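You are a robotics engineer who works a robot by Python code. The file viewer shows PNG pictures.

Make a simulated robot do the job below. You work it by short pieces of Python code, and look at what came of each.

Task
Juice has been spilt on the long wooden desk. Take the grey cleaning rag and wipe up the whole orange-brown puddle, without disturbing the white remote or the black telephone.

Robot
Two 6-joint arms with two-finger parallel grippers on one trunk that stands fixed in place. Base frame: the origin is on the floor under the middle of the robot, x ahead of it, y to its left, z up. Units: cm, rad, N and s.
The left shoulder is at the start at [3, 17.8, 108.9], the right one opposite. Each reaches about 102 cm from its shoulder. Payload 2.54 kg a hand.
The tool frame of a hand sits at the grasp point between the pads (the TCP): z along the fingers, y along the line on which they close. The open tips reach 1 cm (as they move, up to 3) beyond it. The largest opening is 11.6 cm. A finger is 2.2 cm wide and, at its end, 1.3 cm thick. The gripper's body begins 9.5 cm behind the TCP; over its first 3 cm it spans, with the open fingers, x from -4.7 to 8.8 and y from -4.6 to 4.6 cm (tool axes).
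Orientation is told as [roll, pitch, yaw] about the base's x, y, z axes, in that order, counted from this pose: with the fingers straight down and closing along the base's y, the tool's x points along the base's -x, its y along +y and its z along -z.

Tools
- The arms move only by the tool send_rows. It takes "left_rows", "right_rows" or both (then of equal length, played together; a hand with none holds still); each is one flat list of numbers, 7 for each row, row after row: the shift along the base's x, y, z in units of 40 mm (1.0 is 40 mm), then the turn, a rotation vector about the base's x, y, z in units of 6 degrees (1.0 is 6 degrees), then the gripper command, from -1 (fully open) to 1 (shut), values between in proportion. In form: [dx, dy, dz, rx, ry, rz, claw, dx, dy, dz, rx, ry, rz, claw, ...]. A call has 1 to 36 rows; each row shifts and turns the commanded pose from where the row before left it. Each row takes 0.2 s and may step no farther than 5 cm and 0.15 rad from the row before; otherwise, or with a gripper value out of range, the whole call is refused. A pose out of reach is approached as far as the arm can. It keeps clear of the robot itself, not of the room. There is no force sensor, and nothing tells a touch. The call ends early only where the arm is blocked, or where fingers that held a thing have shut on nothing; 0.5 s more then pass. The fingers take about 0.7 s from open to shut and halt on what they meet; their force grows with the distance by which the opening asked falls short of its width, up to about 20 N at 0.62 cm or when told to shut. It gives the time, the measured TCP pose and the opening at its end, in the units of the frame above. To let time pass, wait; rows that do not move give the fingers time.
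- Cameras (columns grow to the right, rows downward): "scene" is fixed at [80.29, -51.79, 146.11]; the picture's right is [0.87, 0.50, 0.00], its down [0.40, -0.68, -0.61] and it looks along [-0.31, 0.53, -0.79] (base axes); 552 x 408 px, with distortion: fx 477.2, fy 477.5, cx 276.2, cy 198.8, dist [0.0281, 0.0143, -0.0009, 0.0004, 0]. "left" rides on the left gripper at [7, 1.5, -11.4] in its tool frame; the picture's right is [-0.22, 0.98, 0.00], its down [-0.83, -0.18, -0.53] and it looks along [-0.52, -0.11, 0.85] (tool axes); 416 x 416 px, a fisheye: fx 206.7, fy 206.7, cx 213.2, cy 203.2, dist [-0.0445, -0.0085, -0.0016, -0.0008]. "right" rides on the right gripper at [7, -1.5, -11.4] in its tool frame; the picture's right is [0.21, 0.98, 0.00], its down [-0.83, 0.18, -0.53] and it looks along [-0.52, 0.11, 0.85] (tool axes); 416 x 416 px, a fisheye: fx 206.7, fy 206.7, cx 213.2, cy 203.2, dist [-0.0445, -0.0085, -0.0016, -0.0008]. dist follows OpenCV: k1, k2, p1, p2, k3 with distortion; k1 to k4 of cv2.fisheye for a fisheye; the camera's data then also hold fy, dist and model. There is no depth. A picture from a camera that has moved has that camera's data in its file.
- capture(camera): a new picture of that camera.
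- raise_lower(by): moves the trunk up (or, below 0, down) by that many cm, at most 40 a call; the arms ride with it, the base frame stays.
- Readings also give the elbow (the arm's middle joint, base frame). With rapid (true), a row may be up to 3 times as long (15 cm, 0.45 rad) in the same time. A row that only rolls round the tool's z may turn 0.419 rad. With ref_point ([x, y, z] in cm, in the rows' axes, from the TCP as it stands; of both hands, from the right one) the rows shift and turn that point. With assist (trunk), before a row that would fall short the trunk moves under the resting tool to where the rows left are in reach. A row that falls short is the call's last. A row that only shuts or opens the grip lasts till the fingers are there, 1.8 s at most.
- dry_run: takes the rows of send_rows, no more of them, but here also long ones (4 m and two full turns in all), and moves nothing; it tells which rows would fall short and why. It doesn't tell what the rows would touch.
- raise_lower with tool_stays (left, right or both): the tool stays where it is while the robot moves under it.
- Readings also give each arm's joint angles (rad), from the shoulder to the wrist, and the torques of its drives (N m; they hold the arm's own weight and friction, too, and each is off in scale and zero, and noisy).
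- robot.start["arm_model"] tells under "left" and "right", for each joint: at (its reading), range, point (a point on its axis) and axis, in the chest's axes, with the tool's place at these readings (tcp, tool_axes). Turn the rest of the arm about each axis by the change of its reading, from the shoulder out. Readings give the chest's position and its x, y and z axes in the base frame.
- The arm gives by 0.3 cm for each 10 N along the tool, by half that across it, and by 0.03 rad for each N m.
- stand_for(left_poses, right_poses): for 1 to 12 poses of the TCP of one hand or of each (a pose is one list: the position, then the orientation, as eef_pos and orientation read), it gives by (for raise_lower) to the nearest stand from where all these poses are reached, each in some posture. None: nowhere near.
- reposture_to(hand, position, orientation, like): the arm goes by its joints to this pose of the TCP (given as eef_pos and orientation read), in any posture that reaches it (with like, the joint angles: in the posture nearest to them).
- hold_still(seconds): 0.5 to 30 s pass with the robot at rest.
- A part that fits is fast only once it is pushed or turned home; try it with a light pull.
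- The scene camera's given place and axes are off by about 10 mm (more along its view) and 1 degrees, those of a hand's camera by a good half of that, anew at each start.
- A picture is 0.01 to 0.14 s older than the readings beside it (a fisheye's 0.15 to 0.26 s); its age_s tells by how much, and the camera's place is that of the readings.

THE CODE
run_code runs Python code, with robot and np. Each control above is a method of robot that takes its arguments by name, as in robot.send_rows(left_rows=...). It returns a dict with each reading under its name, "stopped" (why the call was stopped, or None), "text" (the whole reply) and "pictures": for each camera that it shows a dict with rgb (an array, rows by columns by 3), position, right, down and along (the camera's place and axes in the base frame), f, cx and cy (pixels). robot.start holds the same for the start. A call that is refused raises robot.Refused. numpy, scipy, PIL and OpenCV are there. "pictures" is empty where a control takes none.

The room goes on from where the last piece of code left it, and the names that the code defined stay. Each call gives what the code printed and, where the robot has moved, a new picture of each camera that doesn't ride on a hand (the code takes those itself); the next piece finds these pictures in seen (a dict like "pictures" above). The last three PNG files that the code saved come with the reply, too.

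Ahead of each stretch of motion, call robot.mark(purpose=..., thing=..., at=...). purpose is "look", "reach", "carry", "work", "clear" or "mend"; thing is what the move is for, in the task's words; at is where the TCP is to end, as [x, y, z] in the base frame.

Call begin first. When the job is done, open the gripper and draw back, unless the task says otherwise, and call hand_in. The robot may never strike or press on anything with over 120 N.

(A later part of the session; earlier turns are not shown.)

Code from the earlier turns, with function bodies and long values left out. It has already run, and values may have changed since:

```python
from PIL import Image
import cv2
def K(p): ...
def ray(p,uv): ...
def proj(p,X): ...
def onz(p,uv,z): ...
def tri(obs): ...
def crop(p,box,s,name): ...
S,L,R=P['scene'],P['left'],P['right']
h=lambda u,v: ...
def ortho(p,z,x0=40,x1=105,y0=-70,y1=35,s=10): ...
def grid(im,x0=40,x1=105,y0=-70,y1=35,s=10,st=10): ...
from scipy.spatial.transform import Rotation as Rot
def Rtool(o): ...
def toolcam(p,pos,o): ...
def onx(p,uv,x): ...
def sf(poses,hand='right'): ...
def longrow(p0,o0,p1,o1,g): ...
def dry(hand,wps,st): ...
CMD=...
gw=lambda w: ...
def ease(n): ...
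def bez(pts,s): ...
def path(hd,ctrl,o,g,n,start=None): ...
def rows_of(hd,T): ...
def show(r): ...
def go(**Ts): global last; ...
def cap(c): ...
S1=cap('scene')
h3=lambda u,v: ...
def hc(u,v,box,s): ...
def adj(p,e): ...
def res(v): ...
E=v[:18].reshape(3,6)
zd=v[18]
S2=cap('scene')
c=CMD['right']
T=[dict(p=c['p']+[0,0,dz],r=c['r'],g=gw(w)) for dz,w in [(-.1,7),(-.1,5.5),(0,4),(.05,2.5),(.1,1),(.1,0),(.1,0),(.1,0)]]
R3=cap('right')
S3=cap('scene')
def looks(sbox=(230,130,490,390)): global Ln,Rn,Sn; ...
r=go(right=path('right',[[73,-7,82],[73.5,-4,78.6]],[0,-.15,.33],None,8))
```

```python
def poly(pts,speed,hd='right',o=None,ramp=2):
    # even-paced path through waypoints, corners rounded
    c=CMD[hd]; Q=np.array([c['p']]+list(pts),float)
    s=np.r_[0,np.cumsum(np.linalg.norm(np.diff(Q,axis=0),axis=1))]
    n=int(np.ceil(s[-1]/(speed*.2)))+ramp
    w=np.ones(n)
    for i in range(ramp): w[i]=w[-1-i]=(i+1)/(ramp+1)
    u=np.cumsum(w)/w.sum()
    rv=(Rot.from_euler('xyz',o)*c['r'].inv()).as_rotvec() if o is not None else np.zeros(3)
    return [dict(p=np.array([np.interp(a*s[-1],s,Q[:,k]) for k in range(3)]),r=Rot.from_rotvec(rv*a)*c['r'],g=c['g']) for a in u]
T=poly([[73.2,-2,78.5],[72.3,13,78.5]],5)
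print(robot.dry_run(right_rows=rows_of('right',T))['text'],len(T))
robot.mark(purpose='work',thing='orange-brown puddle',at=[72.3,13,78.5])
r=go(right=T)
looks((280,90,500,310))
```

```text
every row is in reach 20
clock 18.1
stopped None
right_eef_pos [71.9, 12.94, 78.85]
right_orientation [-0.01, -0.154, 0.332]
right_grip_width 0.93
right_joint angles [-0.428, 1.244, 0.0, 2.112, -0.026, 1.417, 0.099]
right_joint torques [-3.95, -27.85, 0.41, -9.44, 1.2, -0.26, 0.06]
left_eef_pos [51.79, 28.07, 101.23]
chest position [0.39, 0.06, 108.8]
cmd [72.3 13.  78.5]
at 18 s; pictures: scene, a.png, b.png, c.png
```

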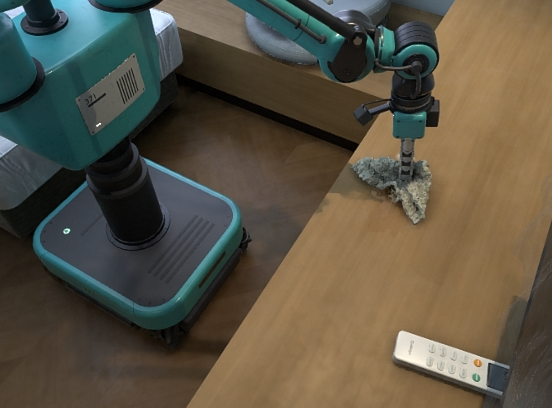

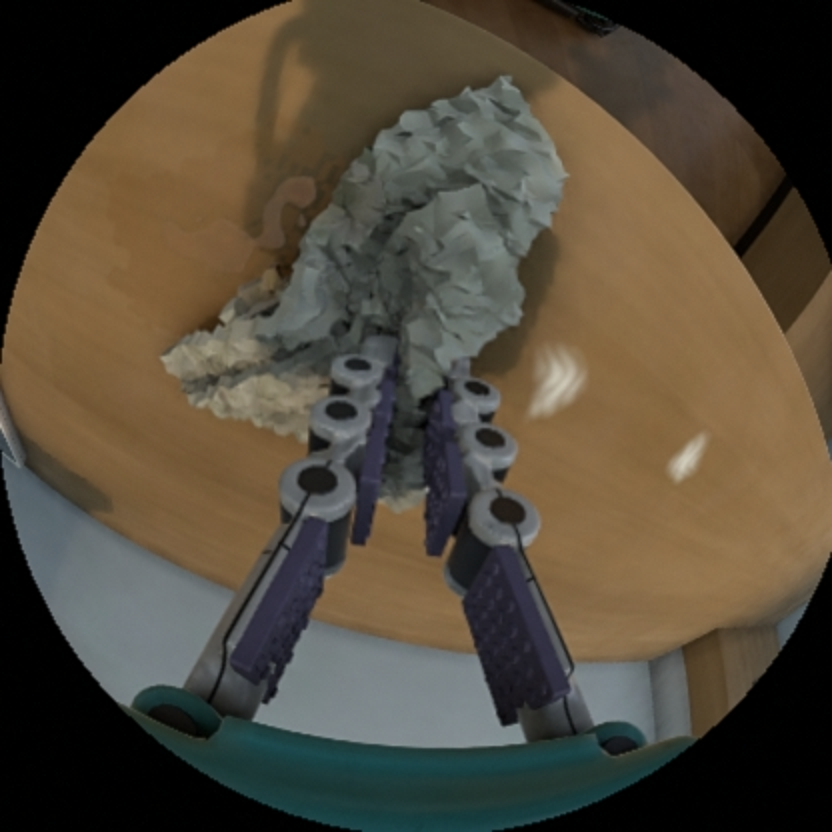

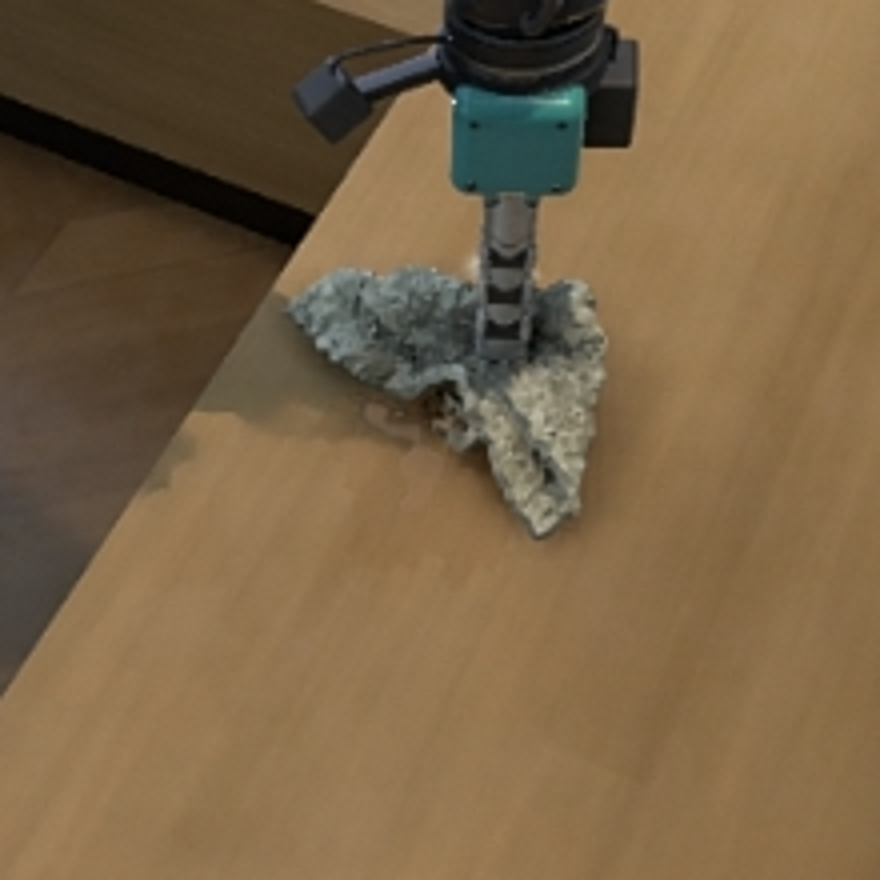

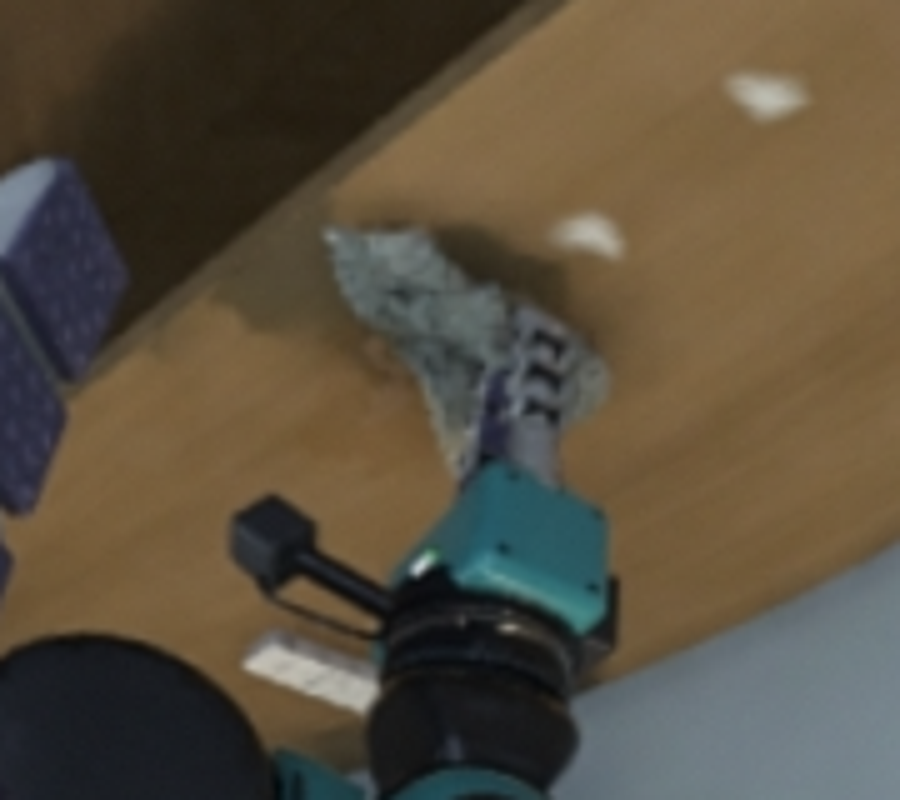

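```python
def avg(c,n=6):
    ps=[cap(c) for _ in range(n)]; q=dict(ps[0]); q['rgb']=np.mean([p['rgb'].astype(np.float32) for p in ps],0); return q
kw=dict(x0=58,x1=86,y0=-12,y1=24,s=25)
def enh(im,k=4):
    im=im.astype(np.float32); m=np.median(im.reshape(-1,3),0)
    return np.clip((im-m)*k+128,0,255).astype(np.uint8)
def maps():
    global Ra,Sa,La
    Ra=avg('right');Sa=avg('scene')
    Image.fromarray(grid(enh(ortho(adj(Ra,E[2]),zd,**kw),3),st=5,**kw)).save('a.png')
    Image.fromarray(grid(enh(ortho(adj(Sa,E[0]),zd,**kw),4),st=5,**kw)).save('b.png')
maps()
Image.fromarray(grid(enh(ortho(adj(S,E[0]),zd,**kw),4),st=5,**kw)).save('c.png')
```

```text
at 18 s; pictures: a.png, b.png, c.png
```

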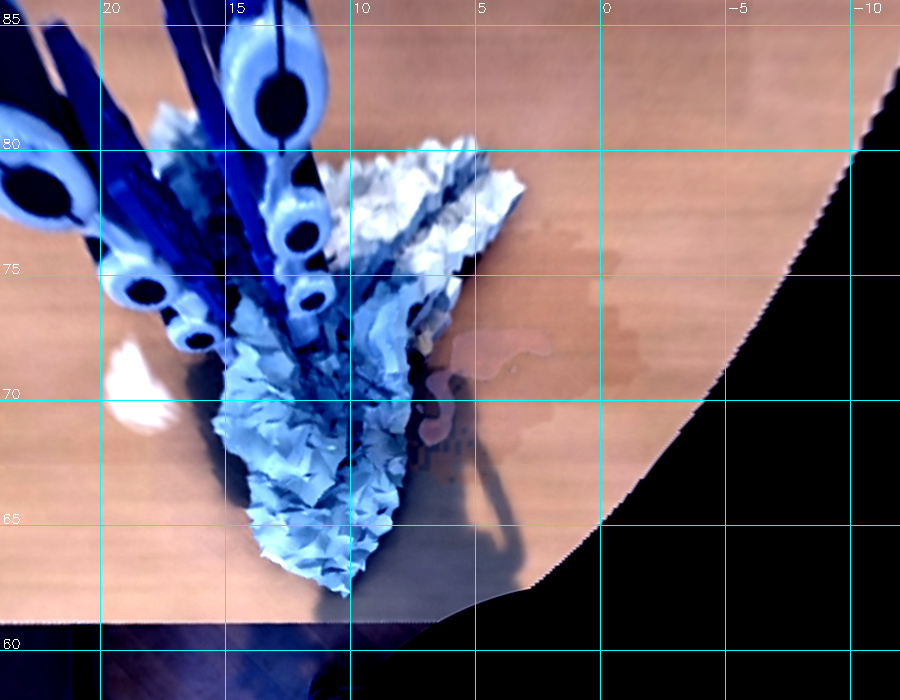

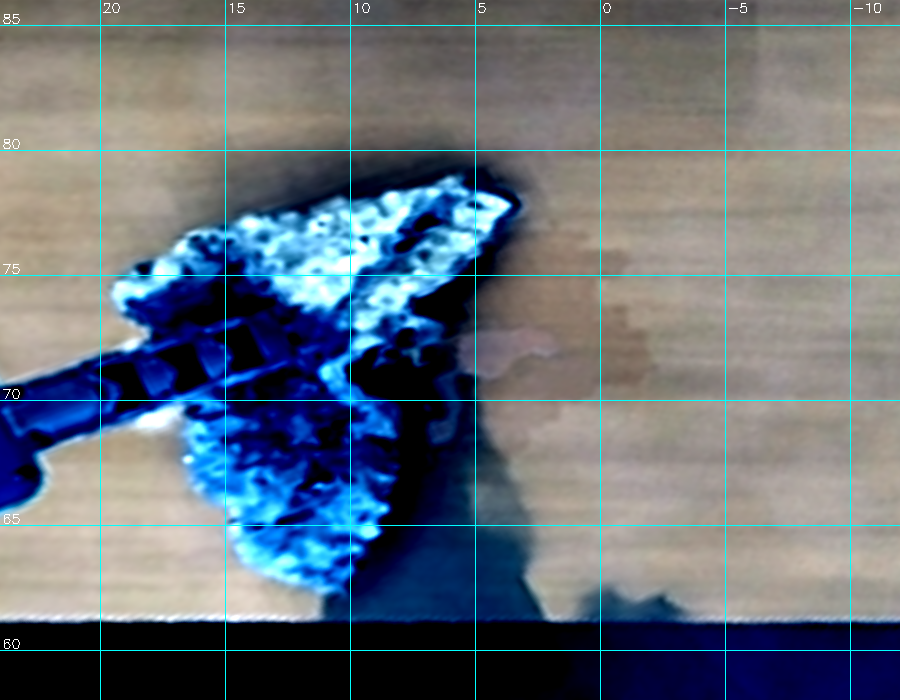

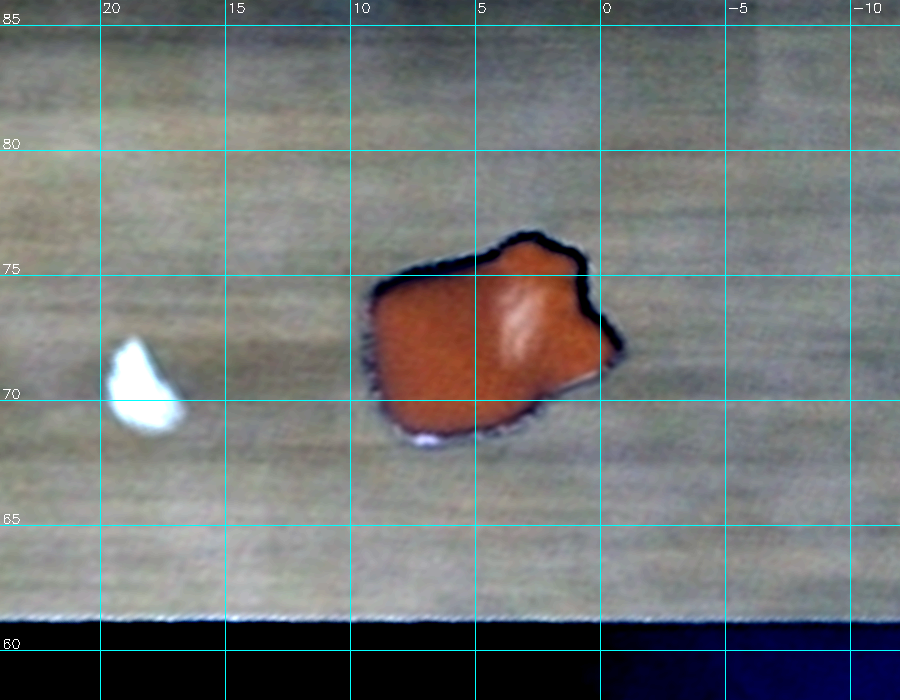

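```python
T=poly([[71.3,13.8,78.45],[69.8,13.6,78.4],[69,12,78.35],[69,4,78.3],[70,-1,78.3],[71,-5,78.3]],5)
print(robot.dry_run(right_rows=rows_of('right',T))['text'],len(T))
robot.mark(purpose='work',thing='orange-brown puddle',at=[71,-5,78.3])
r=go(right=T)
maps();crop(cap('right'),(0,0,416,416),2,'c.png')
```

```text
every row is in reach 24
clock 23.3
stopped None
right_eef_pos [70.67, -4.63, 78.65]
right_orientation [0.001, -0.153, 0.334]
right_grip_width 0.93
right_joint angles [-0.183, 1.079, 0.0, 2.325, 0.024, 1.417, -0.152]
right_joint torques [2.21, -25.36, 0.38, -8.35, -1.13, -0.09, 0.02]
left_eef_pos [51.81, 28.08, 101.22]
chest position [0.39, 0.08, 108.8]
cmd [71.  -5.  78.3]
at 23 s; pictures: scene, a.png, b.png, c.png
```

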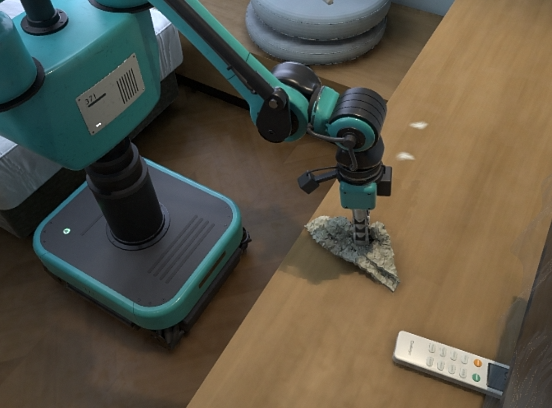

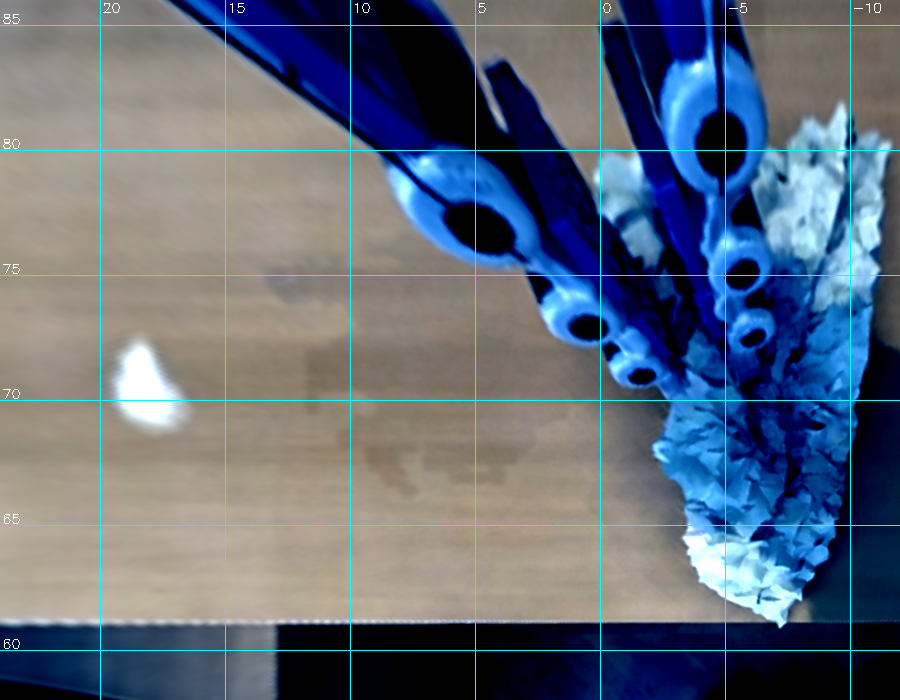

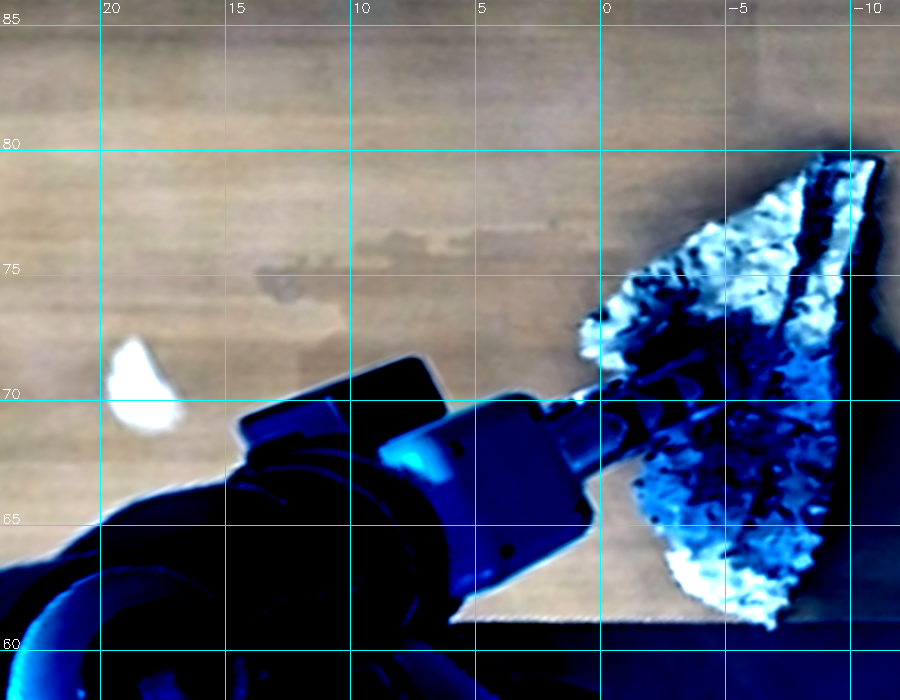

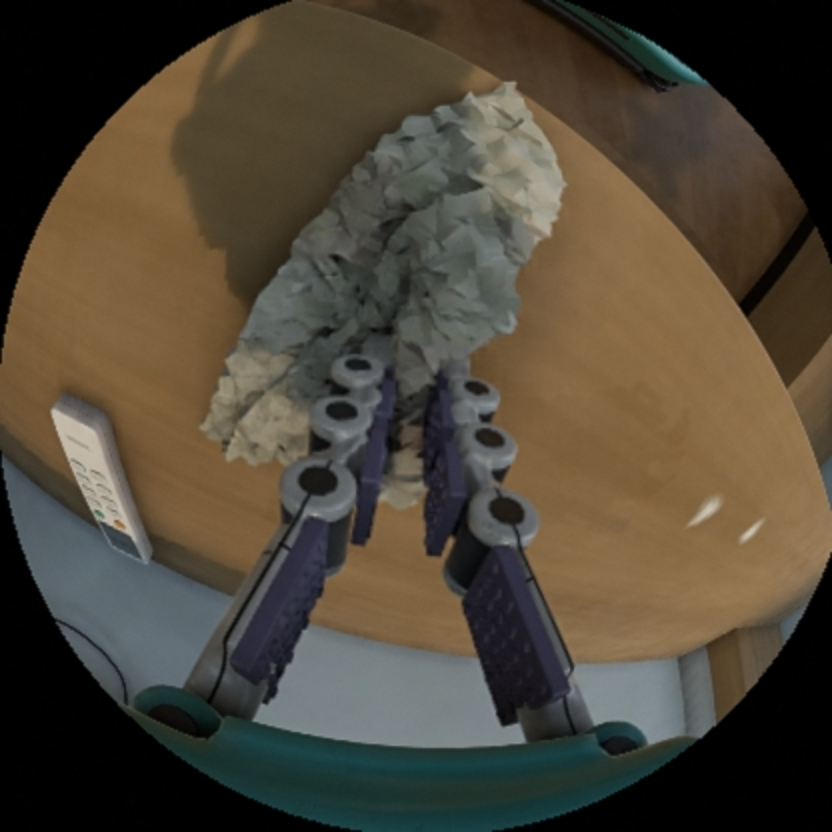

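```python
T=poly([[72.3,-4.3,78.3],[73.8,-2.3,78.3],[74.7,1,78.3],[74.7,8,78.3],[74.5,14.8,78.3]],5,o=[0,-.2,.33])
print(robot.dry_run(right_rows=rows_of('right',T))['text'],len(T))
robot.mark(purpose='work',thing='orange-brown puddle',at=[74.5,14.8,78.3])
r=go(right=T)
maps();crop(cap('right'),(0,0,416,416),2,'c.png')
```

```text
every row is in reach 24
clock 28.7
stopped None
right_eef_pos [74.01, 14.8, 78.7]
right_orientation [-0.01, -0.202, 0.332]
right_grip_width 0.93
right_joint angles [-0.443, 1.306, 0.0, 2.053, -0.035, 1.368, 0.115]
right_joint torques [-3.19, -29.13, 0.4, -10.66, 0.82, -0.3, 0.07]
left_eef_pos [51.8, 28.08, 101.22]
chest position [0.41, 0.08, 108.8]
cmd [74.5 14.8 78.3]
at 29 s; pictures: scene, a.png, b.png, c.png
```

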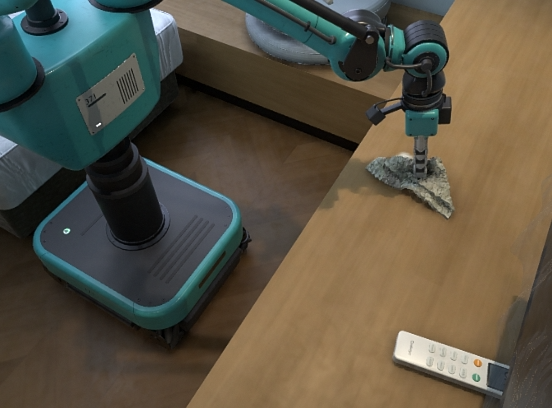

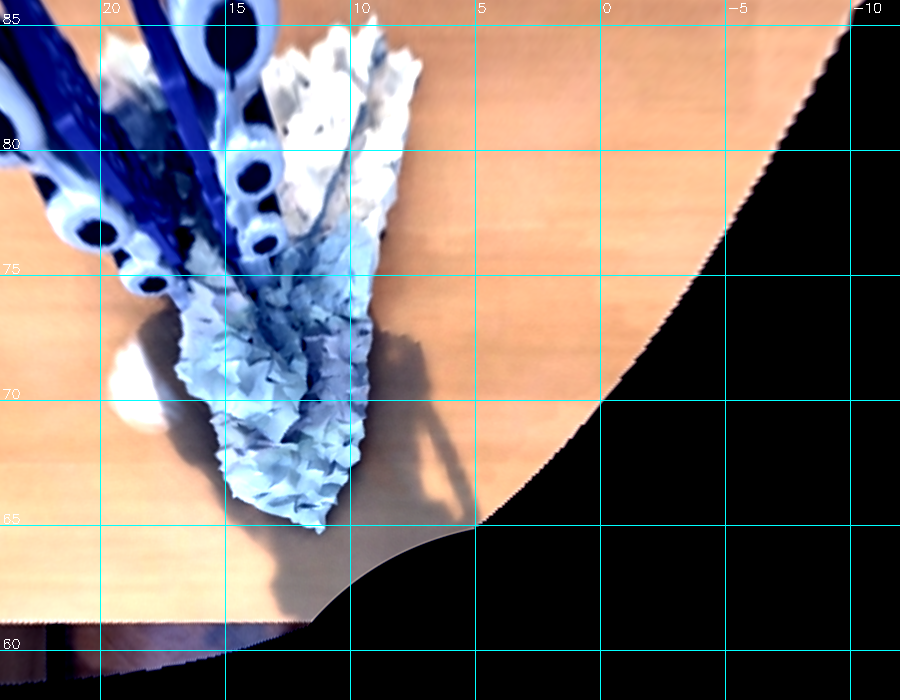

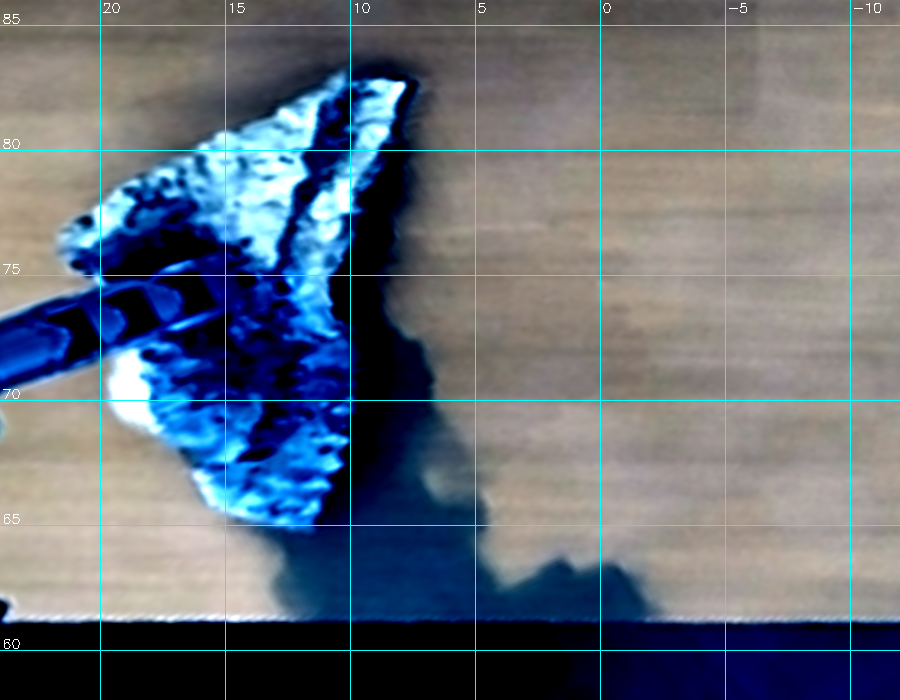

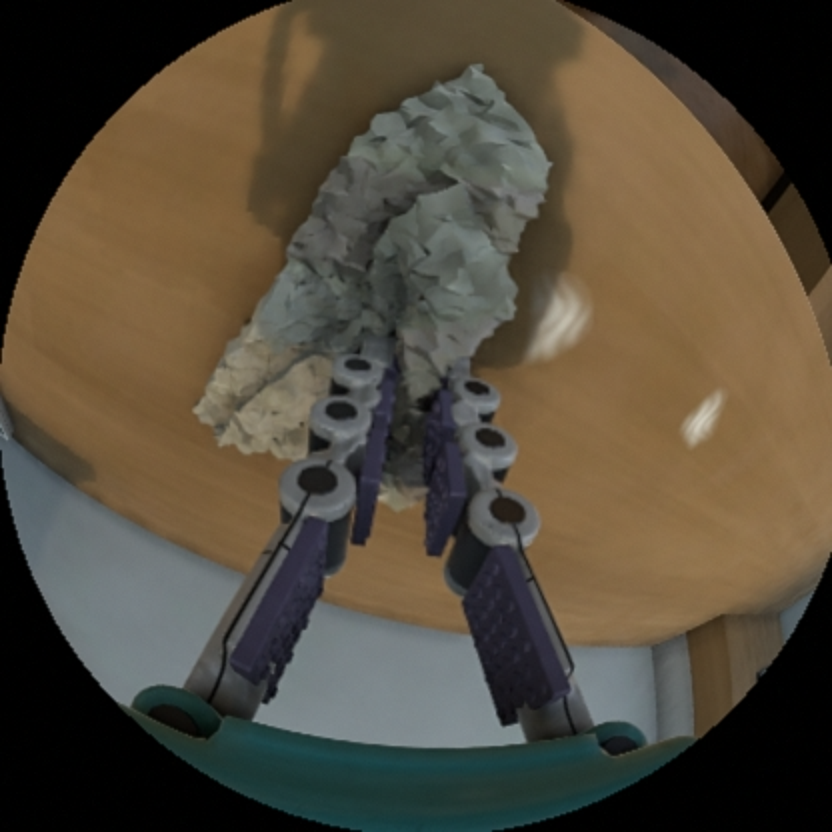

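```python
T=poly([[73.2,14,78.25],[71.5,11,78.2],[70.5,6,78.2],[71,0,78.25],[71.5,-5,78.25]],6,o=[0,-.15,.33])
print(robot.dry_run(right_rows=rows_of('right',T))['text'],len(T))
robot.mark(purpose='work',thing='orange-brown puddle',at=[71.5,-5,78.25])
r=go(right=T)
maps();La=avg('left');Image.fromarray(grid(enh(ortho(adj(La,E[1]),zd,**kw),4),st=5,**kw)).save('c.png')
```

```text
every row is in reach 20
clock 33.0
stopped None
right_eef_pos [71.28, -4.61, 78.65]
right_orientation [-0.001, -0.16, 0.334]
right_grip_width 0.93
right_joint angles [-0.182, 1.089, 0.0, 2.313, 0.026, 1.412, -0.154]
right_joint torques [2.28, -26.13, 0.49, -8.11, -1.23, 0.07, 0.05]
left_eef_pos [51.79, 28.09, 101.23]
chest position [0.27, -0.06, 108.76]
cmd [71.5  -5.   78.25]
at 33 s; pictures: scene, a.png, b.png, c.png
```

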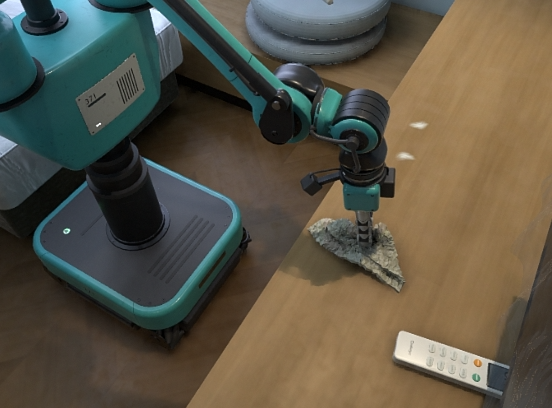

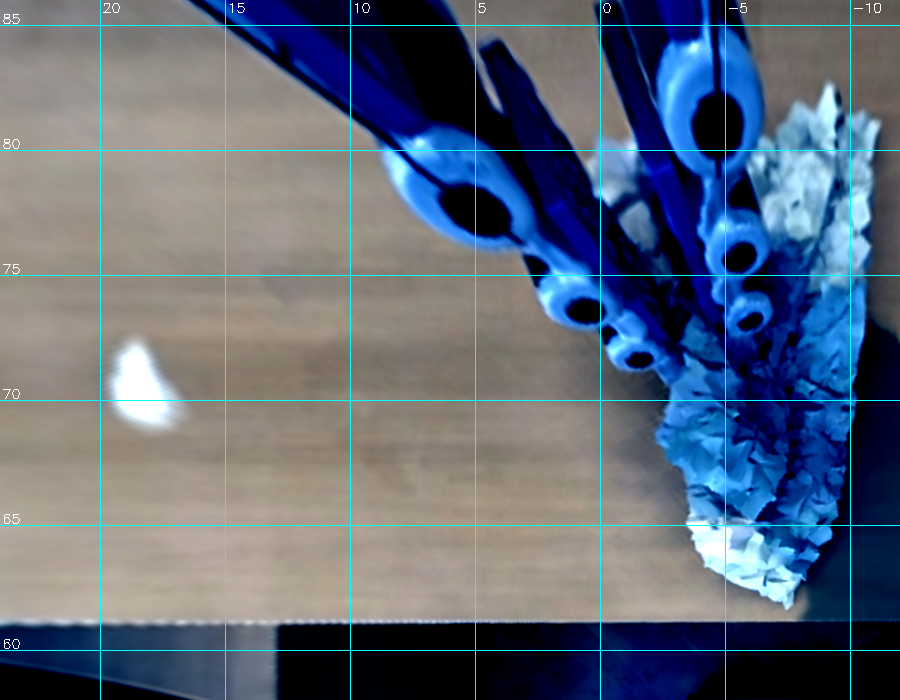

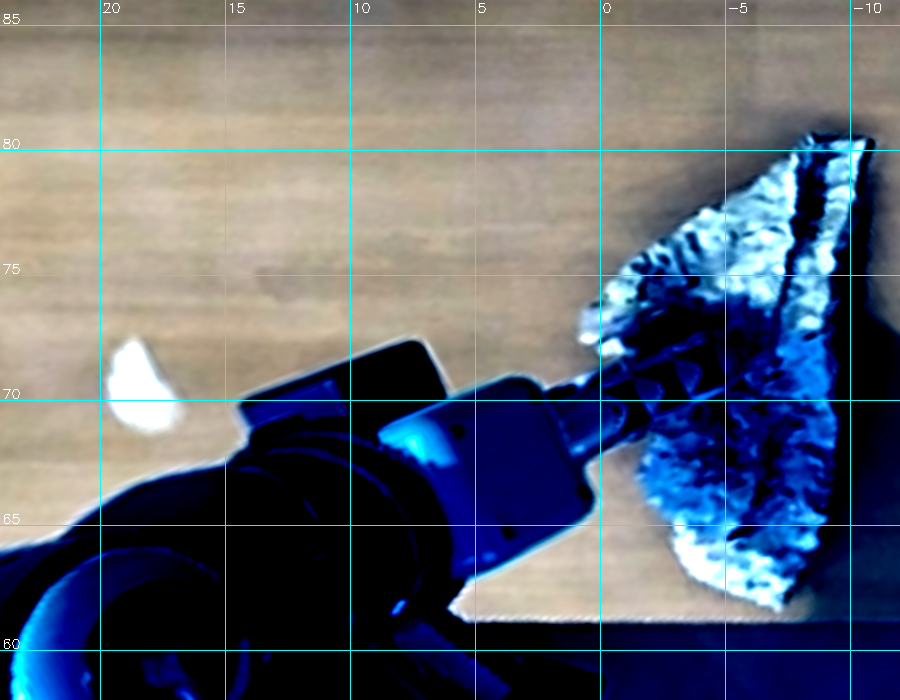

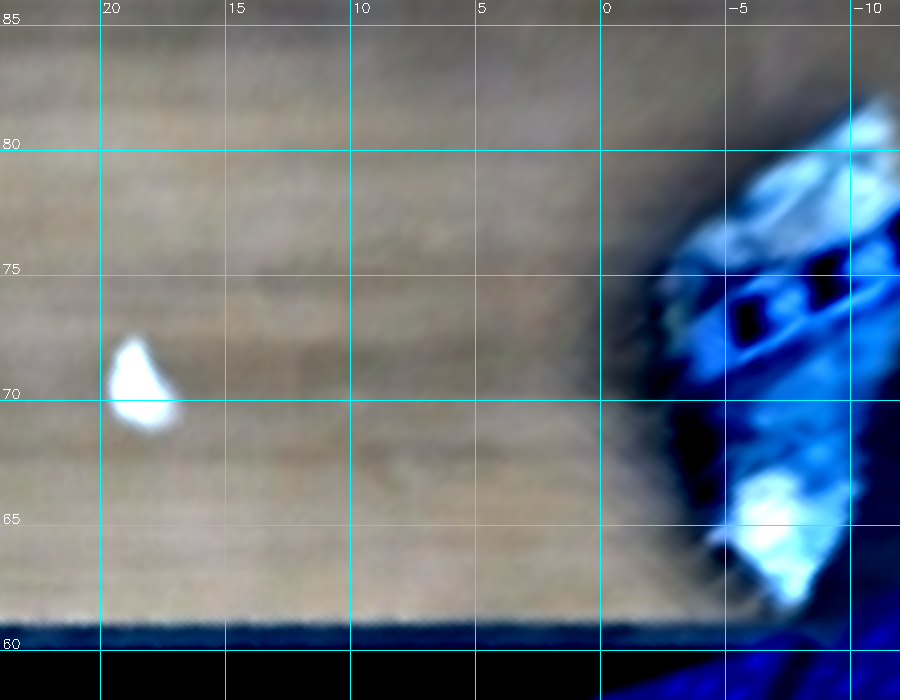

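```python
T=path('right',[[70.5,-5.5,90],[70.5,-26,92],[72.8,-28.5,78.9]],[0,0,.33],None,15)
print(robot.dry_run(right_rows=rows_of('right',T))['text'],len(T))
robot.mark(purpose='carry',thing='grey cleaning rag',at=[72.8,-28.5,78.9])
r=go(right=T)
maps();crop(cap('right'),(0,0,416,416),2,'a.png')
A=ortho(adj(Sa,E[0]),zd,**kw); B=ortho(adj(S3,E[0]),zd,**kw).astype(np.float32)
D=A/np.maximum(B,1); D/=np.median(D.reshape(-1,3),0)
Image.fromarray(grid(np.clip((cv2.GaussianBlur(D,(0,0),3)-1)*800+128,0,255).astype(np.uint8),st=5,**kw)).save('c.png')
```

```text
every row is in reach 15
clock 36.3
stopped None
right_eef_pos [72.45, -28.66, 79.2]
right_orientation [0.003, -0.005, 0.334]
right_grip_width 0.93
right_joint angles [0.157, 1.182, 0.0, 2.161, 0.003, 1.564, -0.489]
right_joint torques [-0.41, -28.71, 0.53, -9.97, -0.27, 0.16, 0.03]
left_eef_pos [51.9, 28.03, 101.25]
chest position [0.52, -0.02, 108.65]
cmd [ 72.8 -28.5  78.9]
at 36 s; pictures: scene, b.png, a.png, c.png
```

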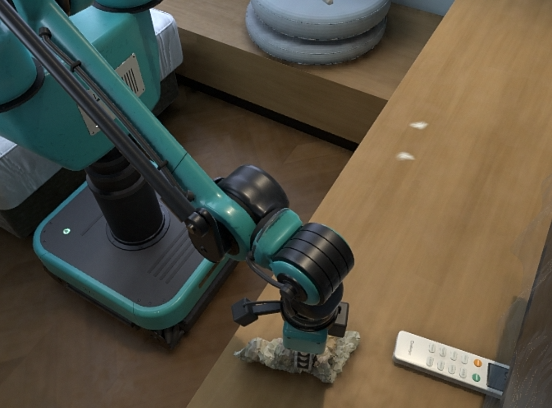

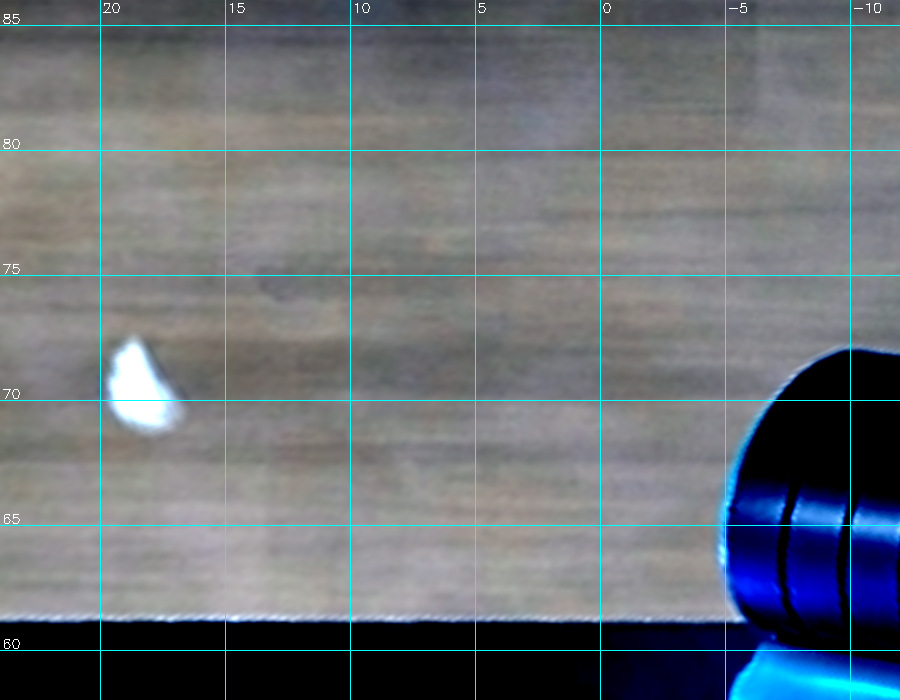

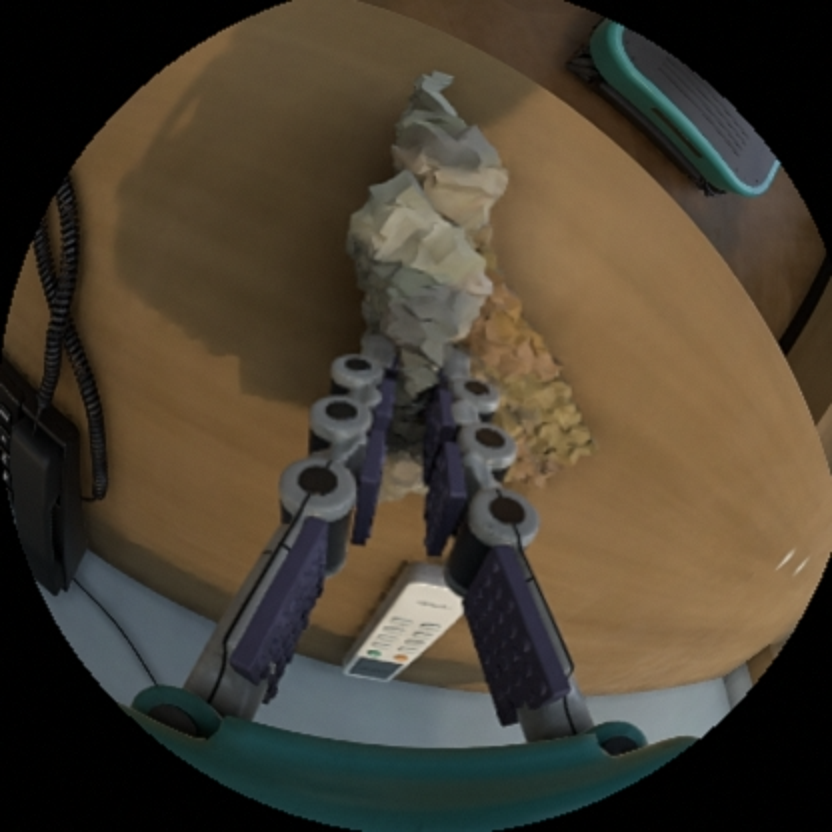

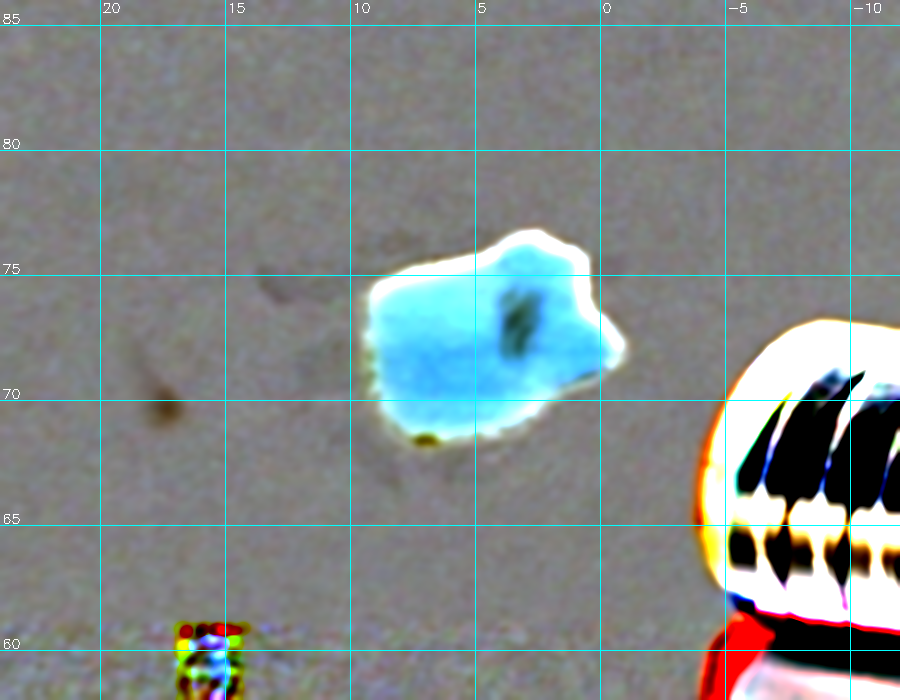

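```python
Sb=np.mean([p['rgb'].astype(np.float32) for p in (S,S1,S2,S3)],0)
An=Sa['rgb']*np.median((Sb/np.maximum(Sa['rgb'],1))[110:240,420:480].reshape(-1,3),0)
def z(a,box,s): 
    x0,y0,x1,y1=box; return cv2.resize(np.clip(a[y0:y1,x0:x1],0,255).astype(np.uint8),None,fx=s,fy=s,interpolation=cv2.INTER_CUBIC)
Image.fromarray(np.hstack([z(Sb,(385,140,430,190),12),z(An,(385,140,430,190),12)])).save('a.png')
Image.fromarray(np.hstack([z(Sb,(350,110,450,250),6),z(An,(350,110,450,250),6)])).save('b.png')
for pt in ([69.7,17.4],[69.7,16.2],[74.5,12.8],[74.5,15]):
    u,v_=np.round(proj(adj(S,E[0]),pt+[zd])[0]).astype(int); print(pt,u,v_,Sb[v_-1:v_+2,u-1:u+2].mean((0,1)).round(),An[v_-1:v_+2,u-1:u+2].mean((0,1)).round())
```

```text
[69.7, 17.4] 399 158 [180. 163. 137.] [171. 150. 122.]
[69.7, 16.2] 397 162 [150. 120.  82.] [150. 120.  82.]
[74.5, 12.8] 414 182 [152. 122.  83.] [148. 118.  81.]
[74.5, 15] 418 175 [150. 120.  81.] [150. 120.  81.]
at 36 s; pictures: a.png, b.png
```

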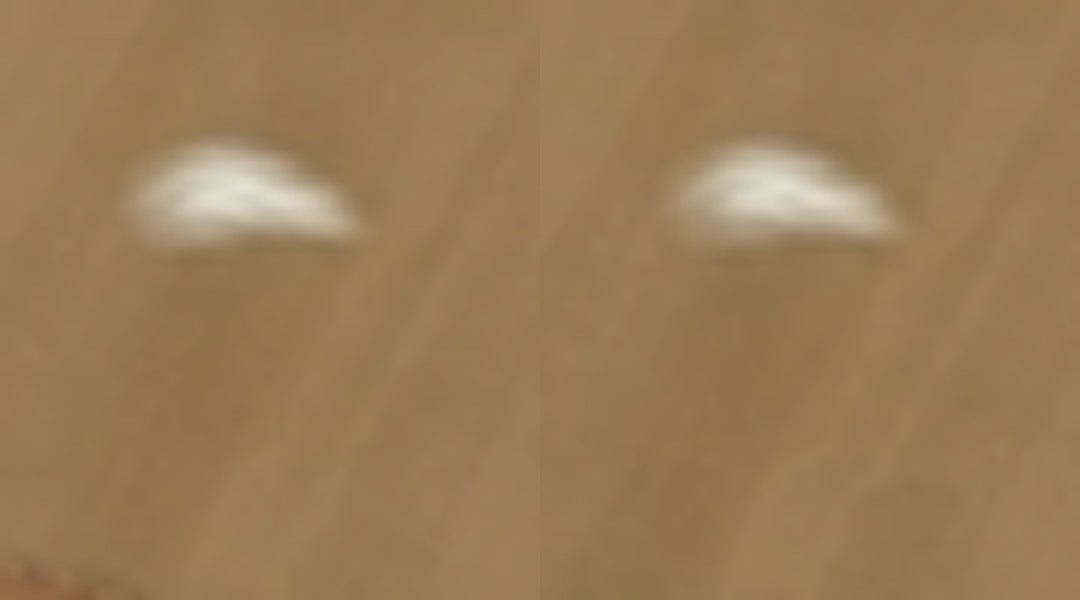

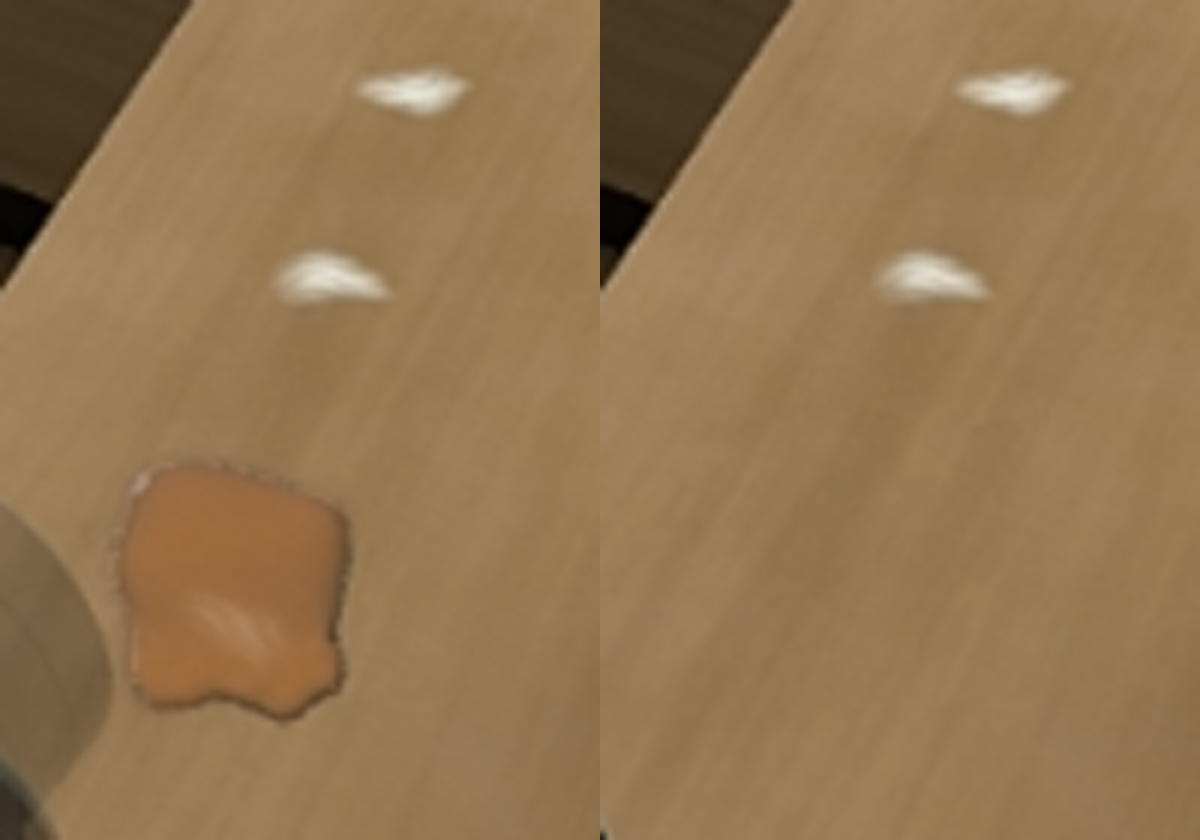

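```python
robot.mark(purpose='clear',thing='grey cleaning rag',at=[58,-31,99])
c=CMD['right']
T=[dict(p=c['p']+[0,0,dz],r=c['r'],g=gw(w)) for dz,w in [(.1,2.5),(.3,4.5),(.7,6)]]
T+=path('right',[[72.8,-28.5,94],[58,-31,99]],[0,0,.2],-1,11,start=T[-1])
r=go(right=T)
Rf=cap('right');Sf=avg('scene')
crop(Rf,(0,0,416,416),2,'a.png')
Image.fromarray(np.vstack([grid(ortho(adj(R,E[2]),zd+2))[:480],grid(ortho(adj(Rf,E[2]),zd+2))[:480]])).save('b.png')
D=Sf['rgb']/np.maximum(S['rgb'].astype(np.float32),1); D/=np.median(D[110:240,420:480].reshape(-1,3),0)
Image.fromarray(cv2.resize(np.clip((cv2.GaussianBlur(D,(0,0),1)-1)*600+128,0,255).astype(np.uint8),None,fx=2,fy=2)).save('c.png')
```

```text
clock 39.5
stopped None
right_eef_pos [57.81, -31.06, 99.35]
right_orientation [-0.003, -0.006, 0.202]
right_grip_width 11.44
right_joint angles [0.237, 0.508, 0.0, 2.072, 0.0, 1.56, -0.438]
right_joint torques [-0.13, -20.51, 0.5, -11.6, -0.21, 0.16, -0.02]
left_eef_pos [51.93, 28.02, 101.24]
chest position [0.47, -0.03, 108.65]
cmd [ 58. -31.  99.]
at 39 s; pictures: scene, a.png, b.png, c.png
```

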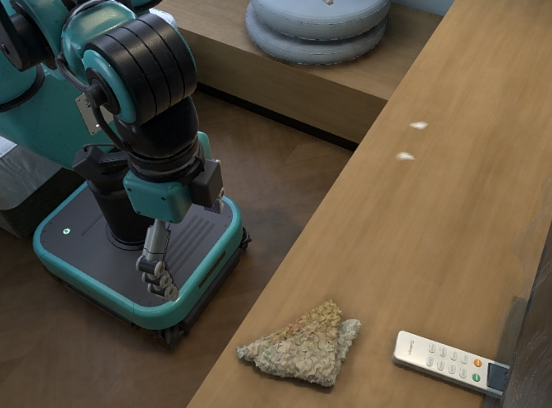

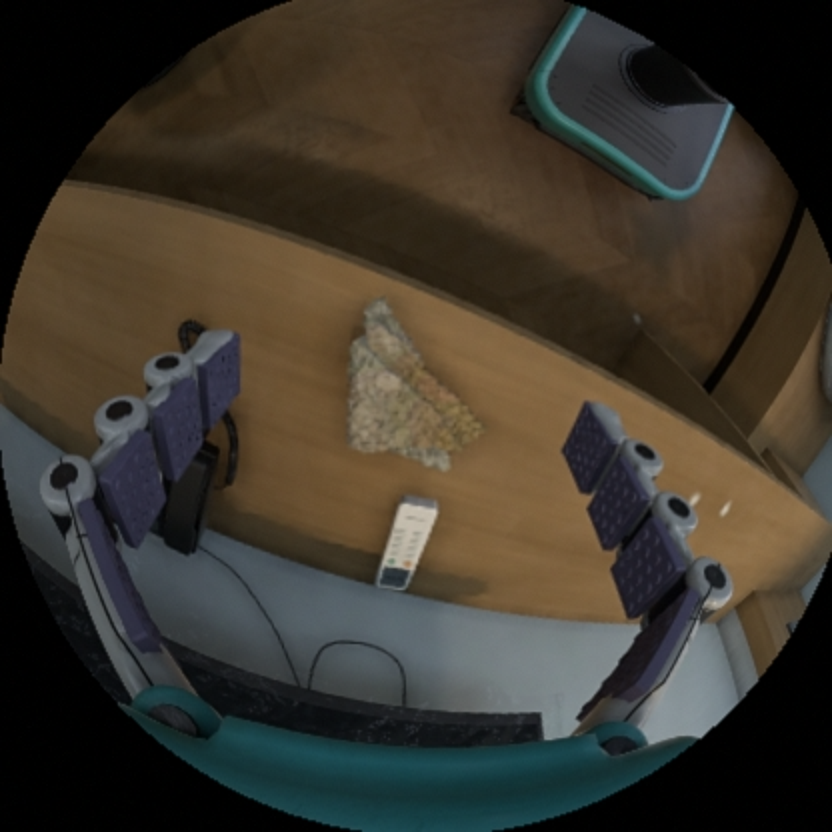

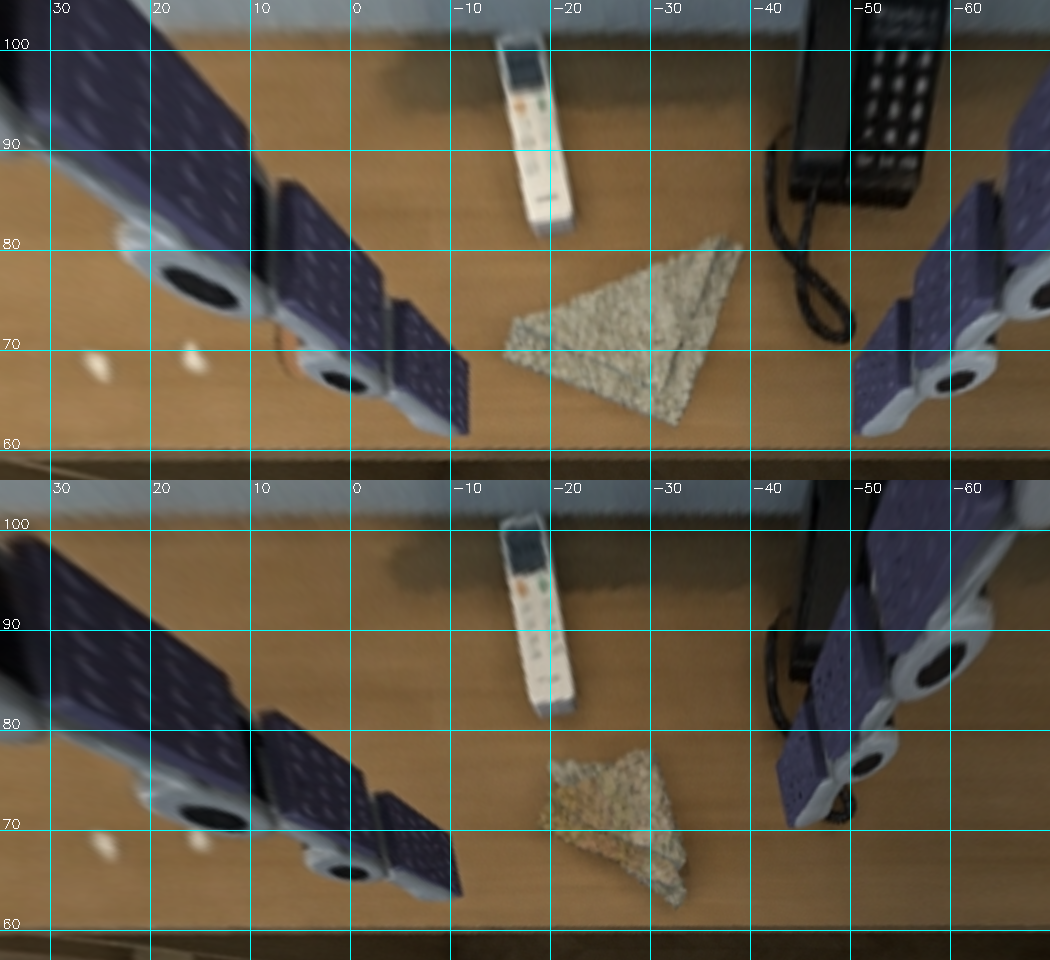

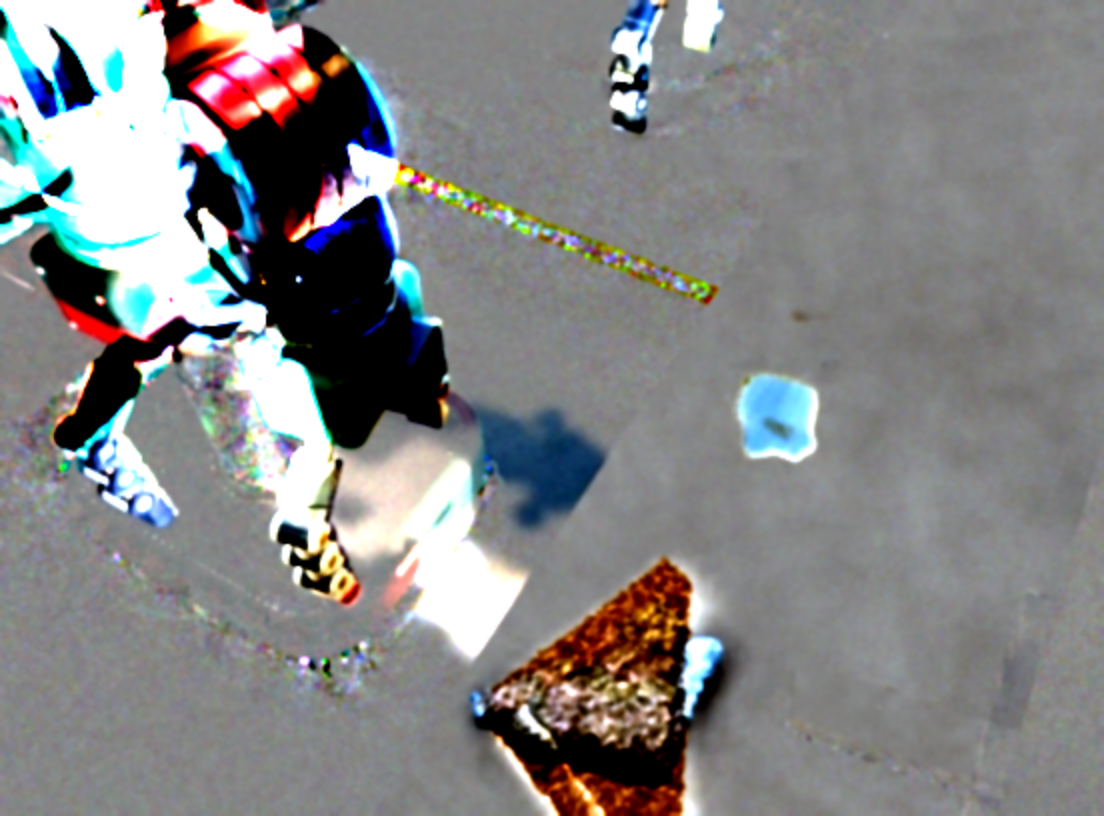

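Request:
hand_in()

```text
Handed in.
```

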